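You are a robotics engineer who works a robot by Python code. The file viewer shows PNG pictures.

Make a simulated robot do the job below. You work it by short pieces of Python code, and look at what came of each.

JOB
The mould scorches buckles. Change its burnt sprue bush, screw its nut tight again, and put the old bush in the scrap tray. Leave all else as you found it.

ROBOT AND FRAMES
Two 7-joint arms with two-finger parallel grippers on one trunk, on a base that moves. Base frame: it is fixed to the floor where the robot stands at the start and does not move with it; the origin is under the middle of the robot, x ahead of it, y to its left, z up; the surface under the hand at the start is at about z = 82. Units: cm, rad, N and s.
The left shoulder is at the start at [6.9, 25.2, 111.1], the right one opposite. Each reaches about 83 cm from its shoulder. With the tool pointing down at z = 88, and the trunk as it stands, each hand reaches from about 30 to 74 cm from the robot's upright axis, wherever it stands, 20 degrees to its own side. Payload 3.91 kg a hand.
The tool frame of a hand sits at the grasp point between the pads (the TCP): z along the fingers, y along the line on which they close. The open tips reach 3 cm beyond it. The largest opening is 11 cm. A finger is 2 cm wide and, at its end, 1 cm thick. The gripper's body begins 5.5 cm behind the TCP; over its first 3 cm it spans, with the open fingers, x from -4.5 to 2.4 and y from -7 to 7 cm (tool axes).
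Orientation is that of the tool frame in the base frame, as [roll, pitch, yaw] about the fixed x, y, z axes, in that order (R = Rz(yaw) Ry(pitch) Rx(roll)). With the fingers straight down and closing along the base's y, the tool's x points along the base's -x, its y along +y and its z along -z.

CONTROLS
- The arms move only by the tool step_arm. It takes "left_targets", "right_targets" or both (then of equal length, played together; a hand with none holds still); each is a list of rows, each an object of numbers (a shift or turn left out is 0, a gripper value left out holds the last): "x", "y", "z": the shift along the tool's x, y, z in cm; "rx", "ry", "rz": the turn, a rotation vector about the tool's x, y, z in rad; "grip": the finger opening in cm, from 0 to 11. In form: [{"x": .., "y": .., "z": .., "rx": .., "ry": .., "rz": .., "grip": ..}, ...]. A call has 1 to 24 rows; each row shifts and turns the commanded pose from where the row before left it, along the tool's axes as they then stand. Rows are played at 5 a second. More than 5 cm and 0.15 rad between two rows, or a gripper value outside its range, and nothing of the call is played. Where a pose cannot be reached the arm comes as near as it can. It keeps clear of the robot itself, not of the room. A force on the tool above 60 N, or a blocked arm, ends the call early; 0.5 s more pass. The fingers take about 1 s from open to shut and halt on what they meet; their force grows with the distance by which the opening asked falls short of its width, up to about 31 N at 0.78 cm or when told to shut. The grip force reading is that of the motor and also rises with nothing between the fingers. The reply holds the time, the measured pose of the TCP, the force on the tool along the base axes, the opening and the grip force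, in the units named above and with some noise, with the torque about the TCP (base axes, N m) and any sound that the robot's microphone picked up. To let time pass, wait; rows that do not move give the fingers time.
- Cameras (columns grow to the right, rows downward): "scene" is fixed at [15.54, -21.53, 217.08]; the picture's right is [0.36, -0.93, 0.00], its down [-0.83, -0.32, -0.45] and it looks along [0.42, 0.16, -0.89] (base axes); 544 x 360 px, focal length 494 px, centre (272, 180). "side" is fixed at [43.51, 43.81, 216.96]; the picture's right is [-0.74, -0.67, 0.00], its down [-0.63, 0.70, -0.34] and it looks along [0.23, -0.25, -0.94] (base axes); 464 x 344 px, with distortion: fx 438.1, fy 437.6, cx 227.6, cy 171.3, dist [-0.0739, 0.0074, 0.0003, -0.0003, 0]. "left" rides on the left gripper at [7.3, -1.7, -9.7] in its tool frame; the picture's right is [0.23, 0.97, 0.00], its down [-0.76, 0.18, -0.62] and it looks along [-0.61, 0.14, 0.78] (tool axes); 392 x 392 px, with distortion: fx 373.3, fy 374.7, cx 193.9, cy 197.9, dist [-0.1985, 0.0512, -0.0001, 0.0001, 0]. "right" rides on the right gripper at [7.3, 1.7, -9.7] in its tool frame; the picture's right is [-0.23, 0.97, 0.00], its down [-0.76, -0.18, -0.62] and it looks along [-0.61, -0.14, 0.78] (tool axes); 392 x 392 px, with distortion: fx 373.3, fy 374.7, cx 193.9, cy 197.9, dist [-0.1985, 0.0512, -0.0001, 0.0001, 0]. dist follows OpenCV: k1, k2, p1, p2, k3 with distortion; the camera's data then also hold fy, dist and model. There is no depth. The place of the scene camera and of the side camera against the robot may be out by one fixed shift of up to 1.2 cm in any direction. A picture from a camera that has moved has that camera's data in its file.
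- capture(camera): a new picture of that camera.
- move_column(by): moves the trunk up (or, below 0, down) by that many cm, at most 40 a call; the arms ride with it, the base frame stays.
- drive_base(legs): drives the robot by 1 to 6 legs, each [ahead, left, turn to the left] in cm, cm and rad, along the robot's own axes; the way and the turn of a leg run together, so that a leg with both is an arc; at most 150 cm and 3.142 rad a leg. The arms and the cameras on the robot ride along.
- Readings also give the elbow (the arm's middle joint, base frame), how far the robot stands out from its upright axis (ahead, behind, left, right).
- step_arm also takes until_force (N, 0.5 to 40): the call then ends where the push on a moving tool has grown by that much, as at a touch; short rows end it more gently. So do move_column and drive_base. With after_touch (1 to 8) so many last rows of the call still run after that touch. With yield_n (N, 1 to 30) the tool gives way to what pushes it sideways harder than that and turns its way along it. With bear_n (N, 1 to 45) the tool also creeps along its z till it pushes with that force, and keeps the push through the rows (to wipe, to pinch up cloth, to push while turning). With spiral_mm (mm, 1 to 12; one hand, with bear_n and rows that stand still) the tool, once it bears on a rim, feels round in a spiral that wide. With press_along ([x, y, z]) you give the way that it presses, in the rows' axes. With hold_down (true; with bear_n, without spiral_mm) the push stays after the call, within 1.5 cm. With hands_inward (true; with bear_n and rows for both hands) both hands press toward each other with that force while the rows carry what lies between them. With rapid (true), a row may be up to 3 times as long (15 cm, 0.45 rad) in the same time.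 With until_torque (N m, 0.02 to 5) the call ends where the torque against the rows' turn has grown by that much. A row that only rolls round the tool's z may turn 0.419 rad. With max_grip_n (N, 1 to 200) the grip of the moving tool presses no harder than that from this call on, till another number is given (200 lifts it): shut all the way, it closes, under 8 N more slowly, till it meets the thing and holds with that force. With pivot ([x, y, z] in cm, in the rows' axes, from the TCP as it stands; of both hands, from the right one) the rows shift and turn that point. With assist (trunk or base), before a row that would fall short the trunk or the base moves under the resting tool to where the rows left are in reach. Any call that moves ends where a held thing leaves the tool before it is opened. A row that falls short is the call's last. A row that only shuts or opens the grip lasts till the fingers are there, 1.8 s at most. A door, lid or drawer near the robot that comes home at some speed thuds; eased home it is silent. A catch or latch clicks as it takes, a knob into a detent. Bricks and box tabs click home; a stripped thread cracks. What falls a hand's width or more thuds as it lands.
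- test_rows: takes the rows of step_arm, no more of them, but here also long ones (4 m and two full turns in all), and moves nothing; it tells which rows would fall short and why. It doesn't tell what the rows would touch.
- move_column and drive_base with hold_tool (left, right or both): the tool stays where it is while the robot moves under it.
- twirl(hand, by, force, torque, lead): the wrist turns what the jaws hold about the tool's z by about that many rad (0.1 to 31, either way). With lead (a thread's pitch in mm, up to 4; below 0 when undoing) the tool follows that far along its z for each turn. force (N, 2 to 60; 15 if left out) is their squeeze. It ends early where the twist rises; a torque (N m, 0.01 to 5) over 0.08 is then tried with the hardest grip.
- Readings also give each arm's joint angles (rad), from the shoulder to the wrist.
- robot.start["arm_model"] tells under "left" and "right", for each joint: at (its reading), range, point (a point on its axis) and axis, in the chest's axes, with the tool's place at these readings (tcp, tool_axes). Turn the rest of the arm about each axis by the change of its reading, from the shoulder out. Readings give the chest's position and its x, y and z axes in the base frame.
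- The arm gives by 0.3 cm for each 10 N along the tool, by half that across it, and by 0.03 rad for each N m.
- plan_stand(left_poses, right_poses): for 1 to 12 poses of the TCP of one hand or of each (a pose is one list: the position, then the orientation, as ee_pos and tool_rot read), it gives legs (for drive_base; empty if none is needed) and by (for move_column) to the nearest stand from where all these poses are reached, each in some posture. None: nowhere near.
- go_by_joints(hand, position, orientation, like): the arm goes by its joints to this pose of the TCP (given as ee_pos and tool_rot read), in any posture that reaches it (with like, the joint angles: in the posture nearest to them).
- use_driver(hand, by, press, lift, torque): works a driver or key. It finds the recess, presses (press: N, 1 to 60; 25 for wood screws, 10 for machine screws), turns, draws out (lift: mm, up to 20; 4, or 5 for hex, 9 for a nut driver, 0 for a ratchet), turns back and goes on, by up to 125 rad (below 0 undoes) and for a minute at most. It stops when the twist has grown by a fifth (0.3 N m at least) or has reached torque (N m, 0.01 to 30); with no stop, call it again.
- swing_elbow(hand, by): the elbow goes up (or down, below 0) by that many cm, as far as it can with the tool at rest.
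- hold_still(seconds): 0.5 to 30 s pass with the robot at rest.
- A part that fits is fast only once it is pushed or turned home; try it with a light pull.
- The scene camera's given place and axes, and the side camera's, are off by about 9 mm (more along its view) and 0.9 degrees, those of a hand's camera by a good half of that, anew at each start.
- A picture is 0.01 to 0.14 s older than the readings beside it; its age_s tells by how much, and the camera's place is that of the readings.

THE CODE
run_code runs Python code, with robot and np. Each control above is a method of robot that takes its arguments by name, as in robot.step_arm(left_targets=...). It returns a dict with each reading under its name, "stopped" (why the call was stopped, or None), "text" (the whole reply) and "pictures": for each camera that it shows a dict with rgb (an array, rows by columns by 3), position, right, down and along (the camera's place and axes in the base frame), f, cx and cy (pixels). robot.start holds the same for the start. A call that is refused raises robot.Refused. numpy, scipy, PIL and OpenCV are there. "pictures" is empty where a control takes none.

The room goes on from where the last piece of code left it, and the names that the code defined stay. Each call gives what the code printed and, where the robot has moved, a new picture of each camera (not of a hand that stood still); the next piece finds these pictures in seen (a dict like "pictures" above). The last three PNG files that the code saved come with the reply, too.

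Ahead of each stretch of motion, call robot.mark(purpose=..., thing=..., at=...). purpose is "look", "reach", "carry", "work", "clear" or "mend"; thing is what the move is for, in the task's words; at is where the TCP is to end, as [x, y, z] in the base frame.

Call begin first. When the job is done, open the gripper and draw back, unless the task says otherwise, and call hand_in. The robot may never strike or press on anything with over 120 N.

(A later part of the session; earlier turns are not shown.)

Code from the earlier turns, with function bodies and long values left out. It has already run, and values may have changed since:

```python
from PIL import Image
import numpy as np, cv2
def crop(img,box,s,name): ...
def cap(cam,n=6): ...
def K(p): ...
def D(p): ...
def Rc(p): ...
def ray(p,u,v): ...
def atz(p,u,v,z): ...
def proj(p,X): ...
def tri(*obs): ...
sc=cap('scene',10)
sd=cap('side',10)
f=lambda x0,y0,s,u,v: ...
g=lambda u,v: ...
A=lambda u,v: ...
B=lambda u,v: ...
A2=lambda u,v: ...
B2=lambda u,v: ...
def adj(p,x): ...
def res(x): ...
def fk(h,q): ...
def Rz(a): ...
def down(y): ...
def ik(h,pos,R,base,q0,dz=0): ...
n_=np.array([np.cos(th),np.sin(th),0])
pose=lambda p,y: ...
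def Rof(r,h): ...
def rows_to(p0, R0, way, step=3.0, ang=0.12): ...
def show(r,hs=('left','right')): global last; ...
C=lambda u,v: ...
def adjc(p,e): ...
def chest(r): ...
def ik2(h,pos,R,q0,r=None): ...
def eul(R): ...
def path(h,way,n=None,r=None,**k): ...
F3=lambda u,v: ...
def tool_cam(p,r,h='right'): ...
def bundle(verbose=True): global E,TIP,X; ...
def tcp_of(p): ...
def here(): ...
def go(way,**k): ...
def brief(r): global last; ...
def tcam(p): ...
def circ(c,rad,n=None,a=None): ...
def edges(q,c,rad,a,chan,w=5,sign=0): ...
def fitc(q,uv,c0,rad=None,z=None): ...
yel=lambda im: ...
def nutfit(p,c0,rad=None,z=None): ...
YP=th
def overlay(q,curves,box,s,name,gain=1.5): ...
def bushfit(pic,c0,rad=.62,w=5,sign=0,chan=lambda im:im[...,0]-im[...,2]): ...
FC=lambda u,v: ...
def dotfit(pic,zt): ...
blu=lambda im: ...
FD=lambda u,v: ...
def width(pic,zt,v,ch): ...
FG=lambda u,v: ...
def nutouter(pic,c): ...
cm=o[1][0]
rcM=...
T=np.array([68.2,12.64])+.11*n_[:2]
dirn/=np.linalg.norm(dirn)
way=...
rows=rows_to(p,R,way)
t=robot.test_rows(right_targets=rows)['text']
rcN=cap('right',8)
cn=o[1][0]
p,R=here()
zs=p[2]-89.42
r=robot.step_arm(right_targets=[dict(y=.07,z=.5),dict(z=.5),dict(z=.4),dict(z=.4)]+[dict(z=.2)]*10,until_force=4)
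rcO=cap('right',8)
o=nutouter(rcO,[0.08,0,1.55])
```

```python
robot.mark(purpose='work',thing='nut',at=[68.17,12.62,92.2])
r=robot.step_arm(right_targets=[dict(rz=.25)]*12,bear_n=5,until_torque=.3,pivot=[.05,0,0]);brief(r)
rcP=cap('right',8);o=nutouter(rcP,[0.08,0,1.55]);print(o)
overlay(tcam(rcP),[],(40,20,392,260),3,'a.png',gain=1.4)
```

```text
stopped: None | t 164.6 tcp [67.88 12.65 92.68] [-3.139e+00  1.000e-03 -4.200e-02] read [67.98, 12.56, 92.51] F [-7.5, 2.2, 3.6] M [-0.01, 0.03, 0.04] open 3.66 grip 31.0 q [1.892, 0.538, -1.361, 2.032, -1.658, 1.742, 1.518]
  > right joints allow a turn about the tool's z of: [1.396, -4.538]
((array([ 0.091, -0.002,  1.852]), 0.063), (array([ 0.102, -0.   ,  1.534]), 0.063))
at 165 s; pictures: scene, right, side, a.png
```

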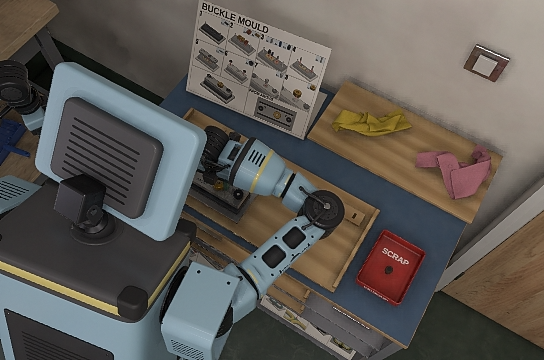

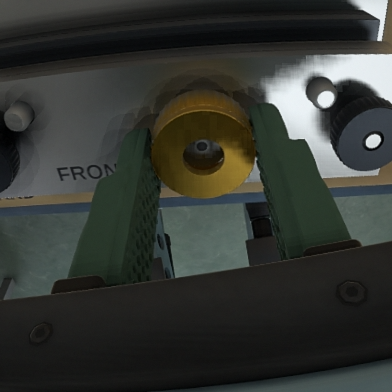

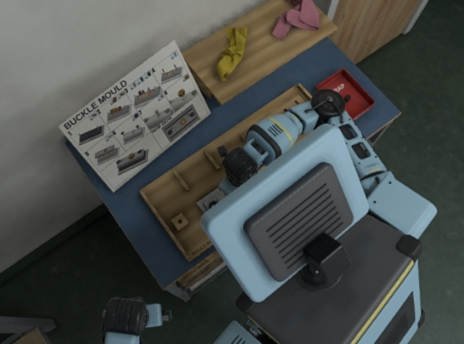

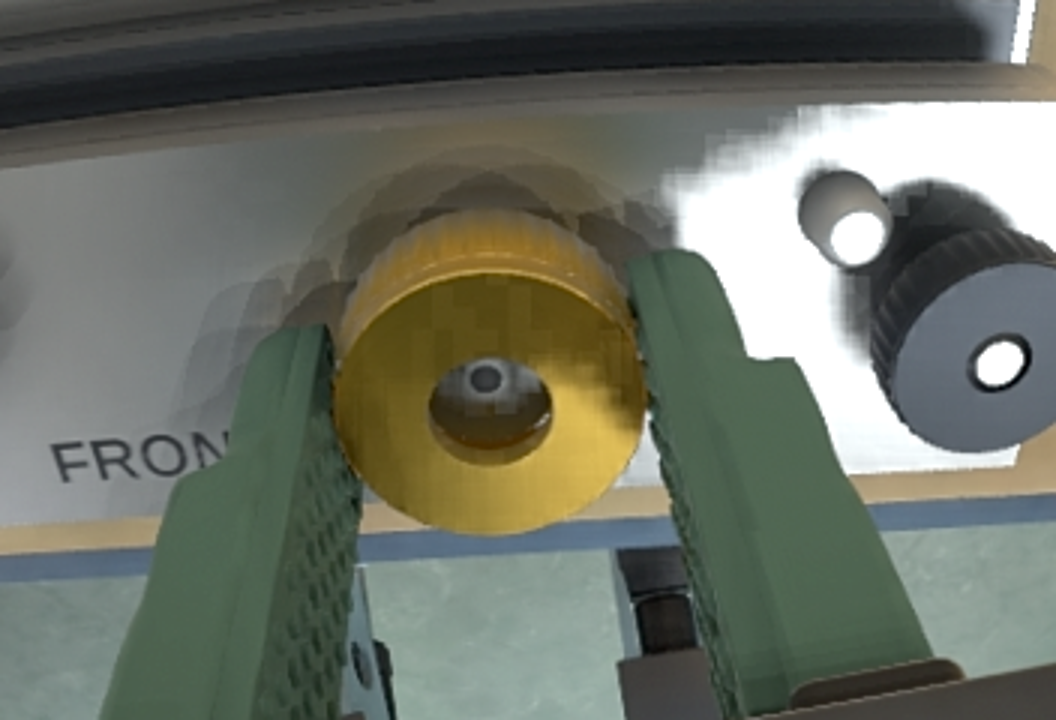

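```python
r=robot.twirl(hand='right',by=24,force=20,torque=.6,lead=2);brief(r)
rcQ=cap('right',8);o=nutouter(rcQ,[0.0,0,1.55]);print(o)
overlay(tcam(rcQ),[],(40,20,392,260),3,'a.png',gain=1.4)
```

```text
stopped: it turns too hard, or the strokes slip, at about 0.56 N m | t 241.0 tcp [68.15 12.67 92.31] [-3.14e+00  2.00e-03  6.58e-01] read [68.22, 12.55, 92.17] F [-0.3, -0.6, 1.0] M [0.01, -0.01, 0.01] open 5.64 grip 0.1 q [1.716, 0.489, -1.171, 2.026, -1.765, 1.906, 0.792]
  > fingers rolled: 17.698
  > strokes: 8
  > stopped: it turns too hard, or the strokes slip, at about 0.56 N m
((array([-0.063,  0.009,  1.826]), 0.007), (array([-0.155, -0.007,  1.694]), 0.007))
at 241 s; pictures: scene, right, side, a.png
```

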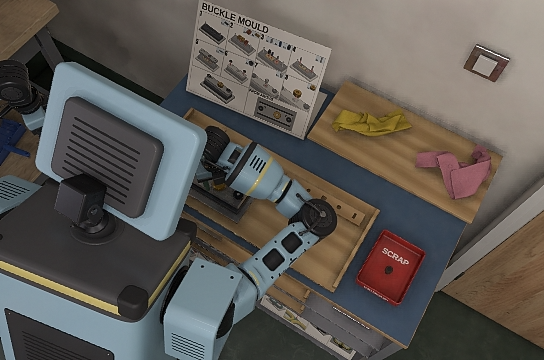

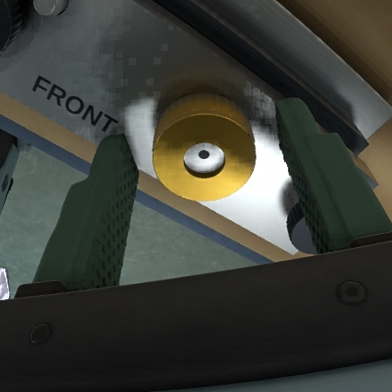

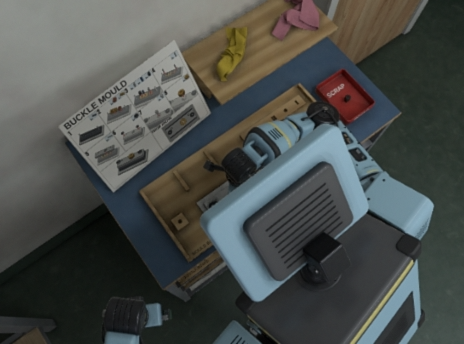

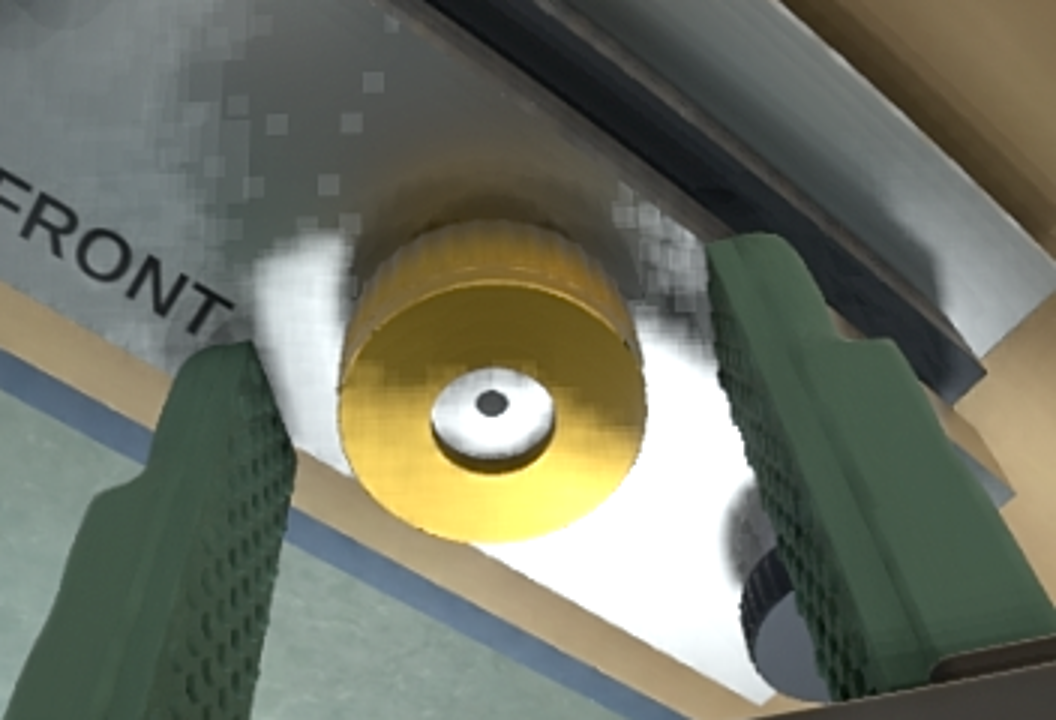

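```python
p,R=here()
way=[(p+[0,0,3.2],R,5.8,1.6),(p+[-.5,-1,7],R,8,2.2),(np.array([63.5,0,106]),R,11,3)]
rows=rows_to(p,R,way);t=robot.test_rows(right_targets=rows)['text'];print(len(rows),t)
if t.startswith('every'):
    robot.mark(purpose='clear',thing='nut',at=[63.5,0,106])
    r=robot.step_arm(right_targets=rows);brief(r)
sc2=cap('scene',8);sd2=cap('side',8)
def pair(a,b,box,s,name):
    ims=[Image.fromarray(x['rgb']).crop(box) for x in(a,b)];W,H=ims[0].size
    o=Image.new('RGB',(W*2*s,H*s))
    for i,im in enumerate(ims):o.paste(im.resize((W*s,H*s),Image.LANCZOS),(i*W*s,0))
    o.save(name)
pair(sc,sc2,(170,145,270,235),7,'a.png');pair(sd,sd2,(300,55,390,135),7,'b.png')
```

```text
9 every row is in reach
stopped: None | t 243.3 tcp [6.3590e+01 2.0000e-02 1.0603e+02] [ 3.141e+00 -2.000e-03  6.590e-01] read [63.62, -0.12, 105.95] F [0.8, -0.1, -0.6] M [0.01, 0.01, -0.02] open 10.98 grip 0.0 q [2.239, 0.937, -1.286, 2.217, -1.234, 1.838, 0.686]
  > right joints allow a turn about the tool's z of: [2.443, -3.665]
at 243 s; pictures: scene, right, side, a.png, b.png
```

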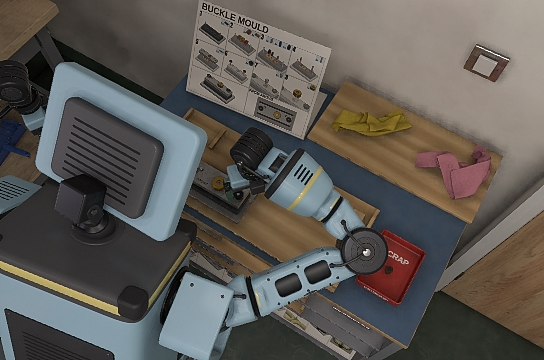

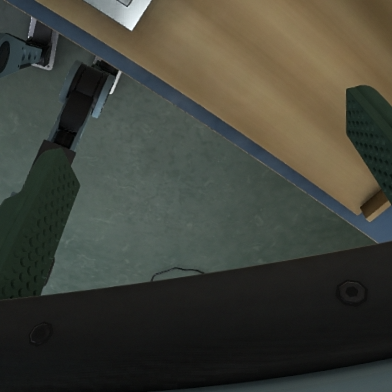

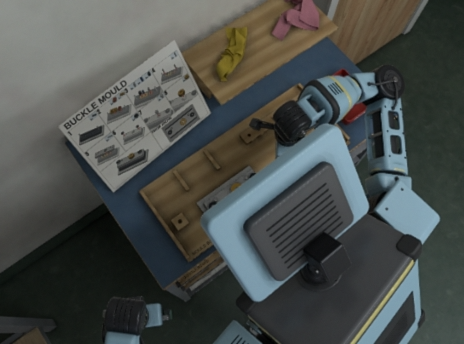

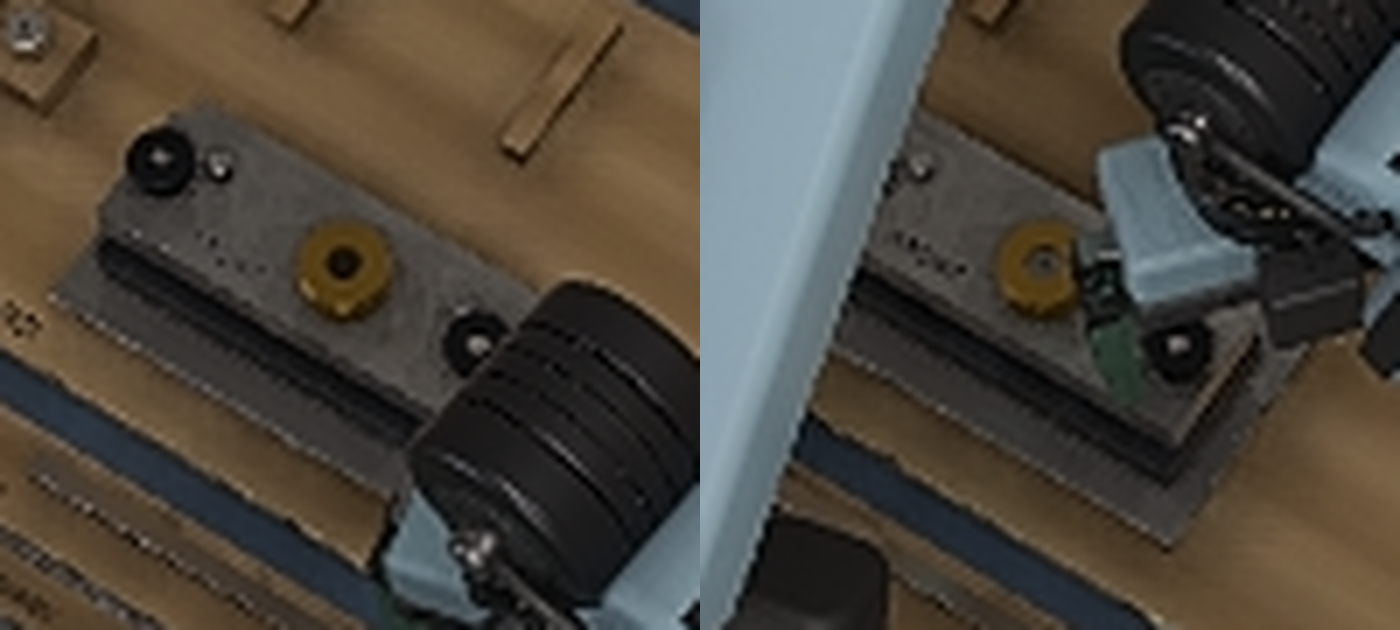

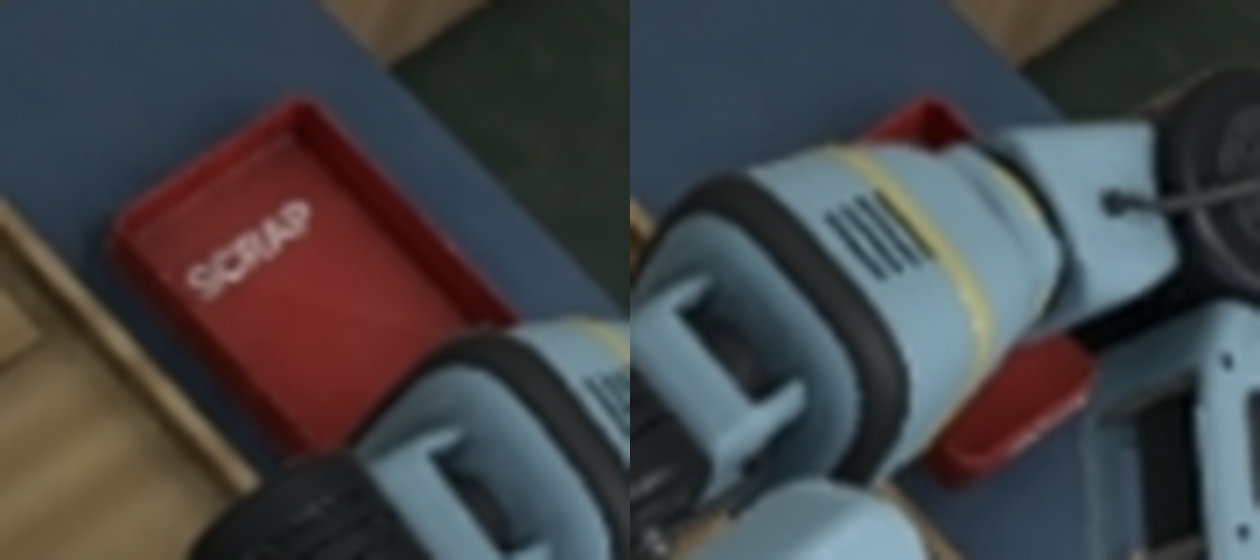

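Request:
hand_in()

```text
Handed in.
```

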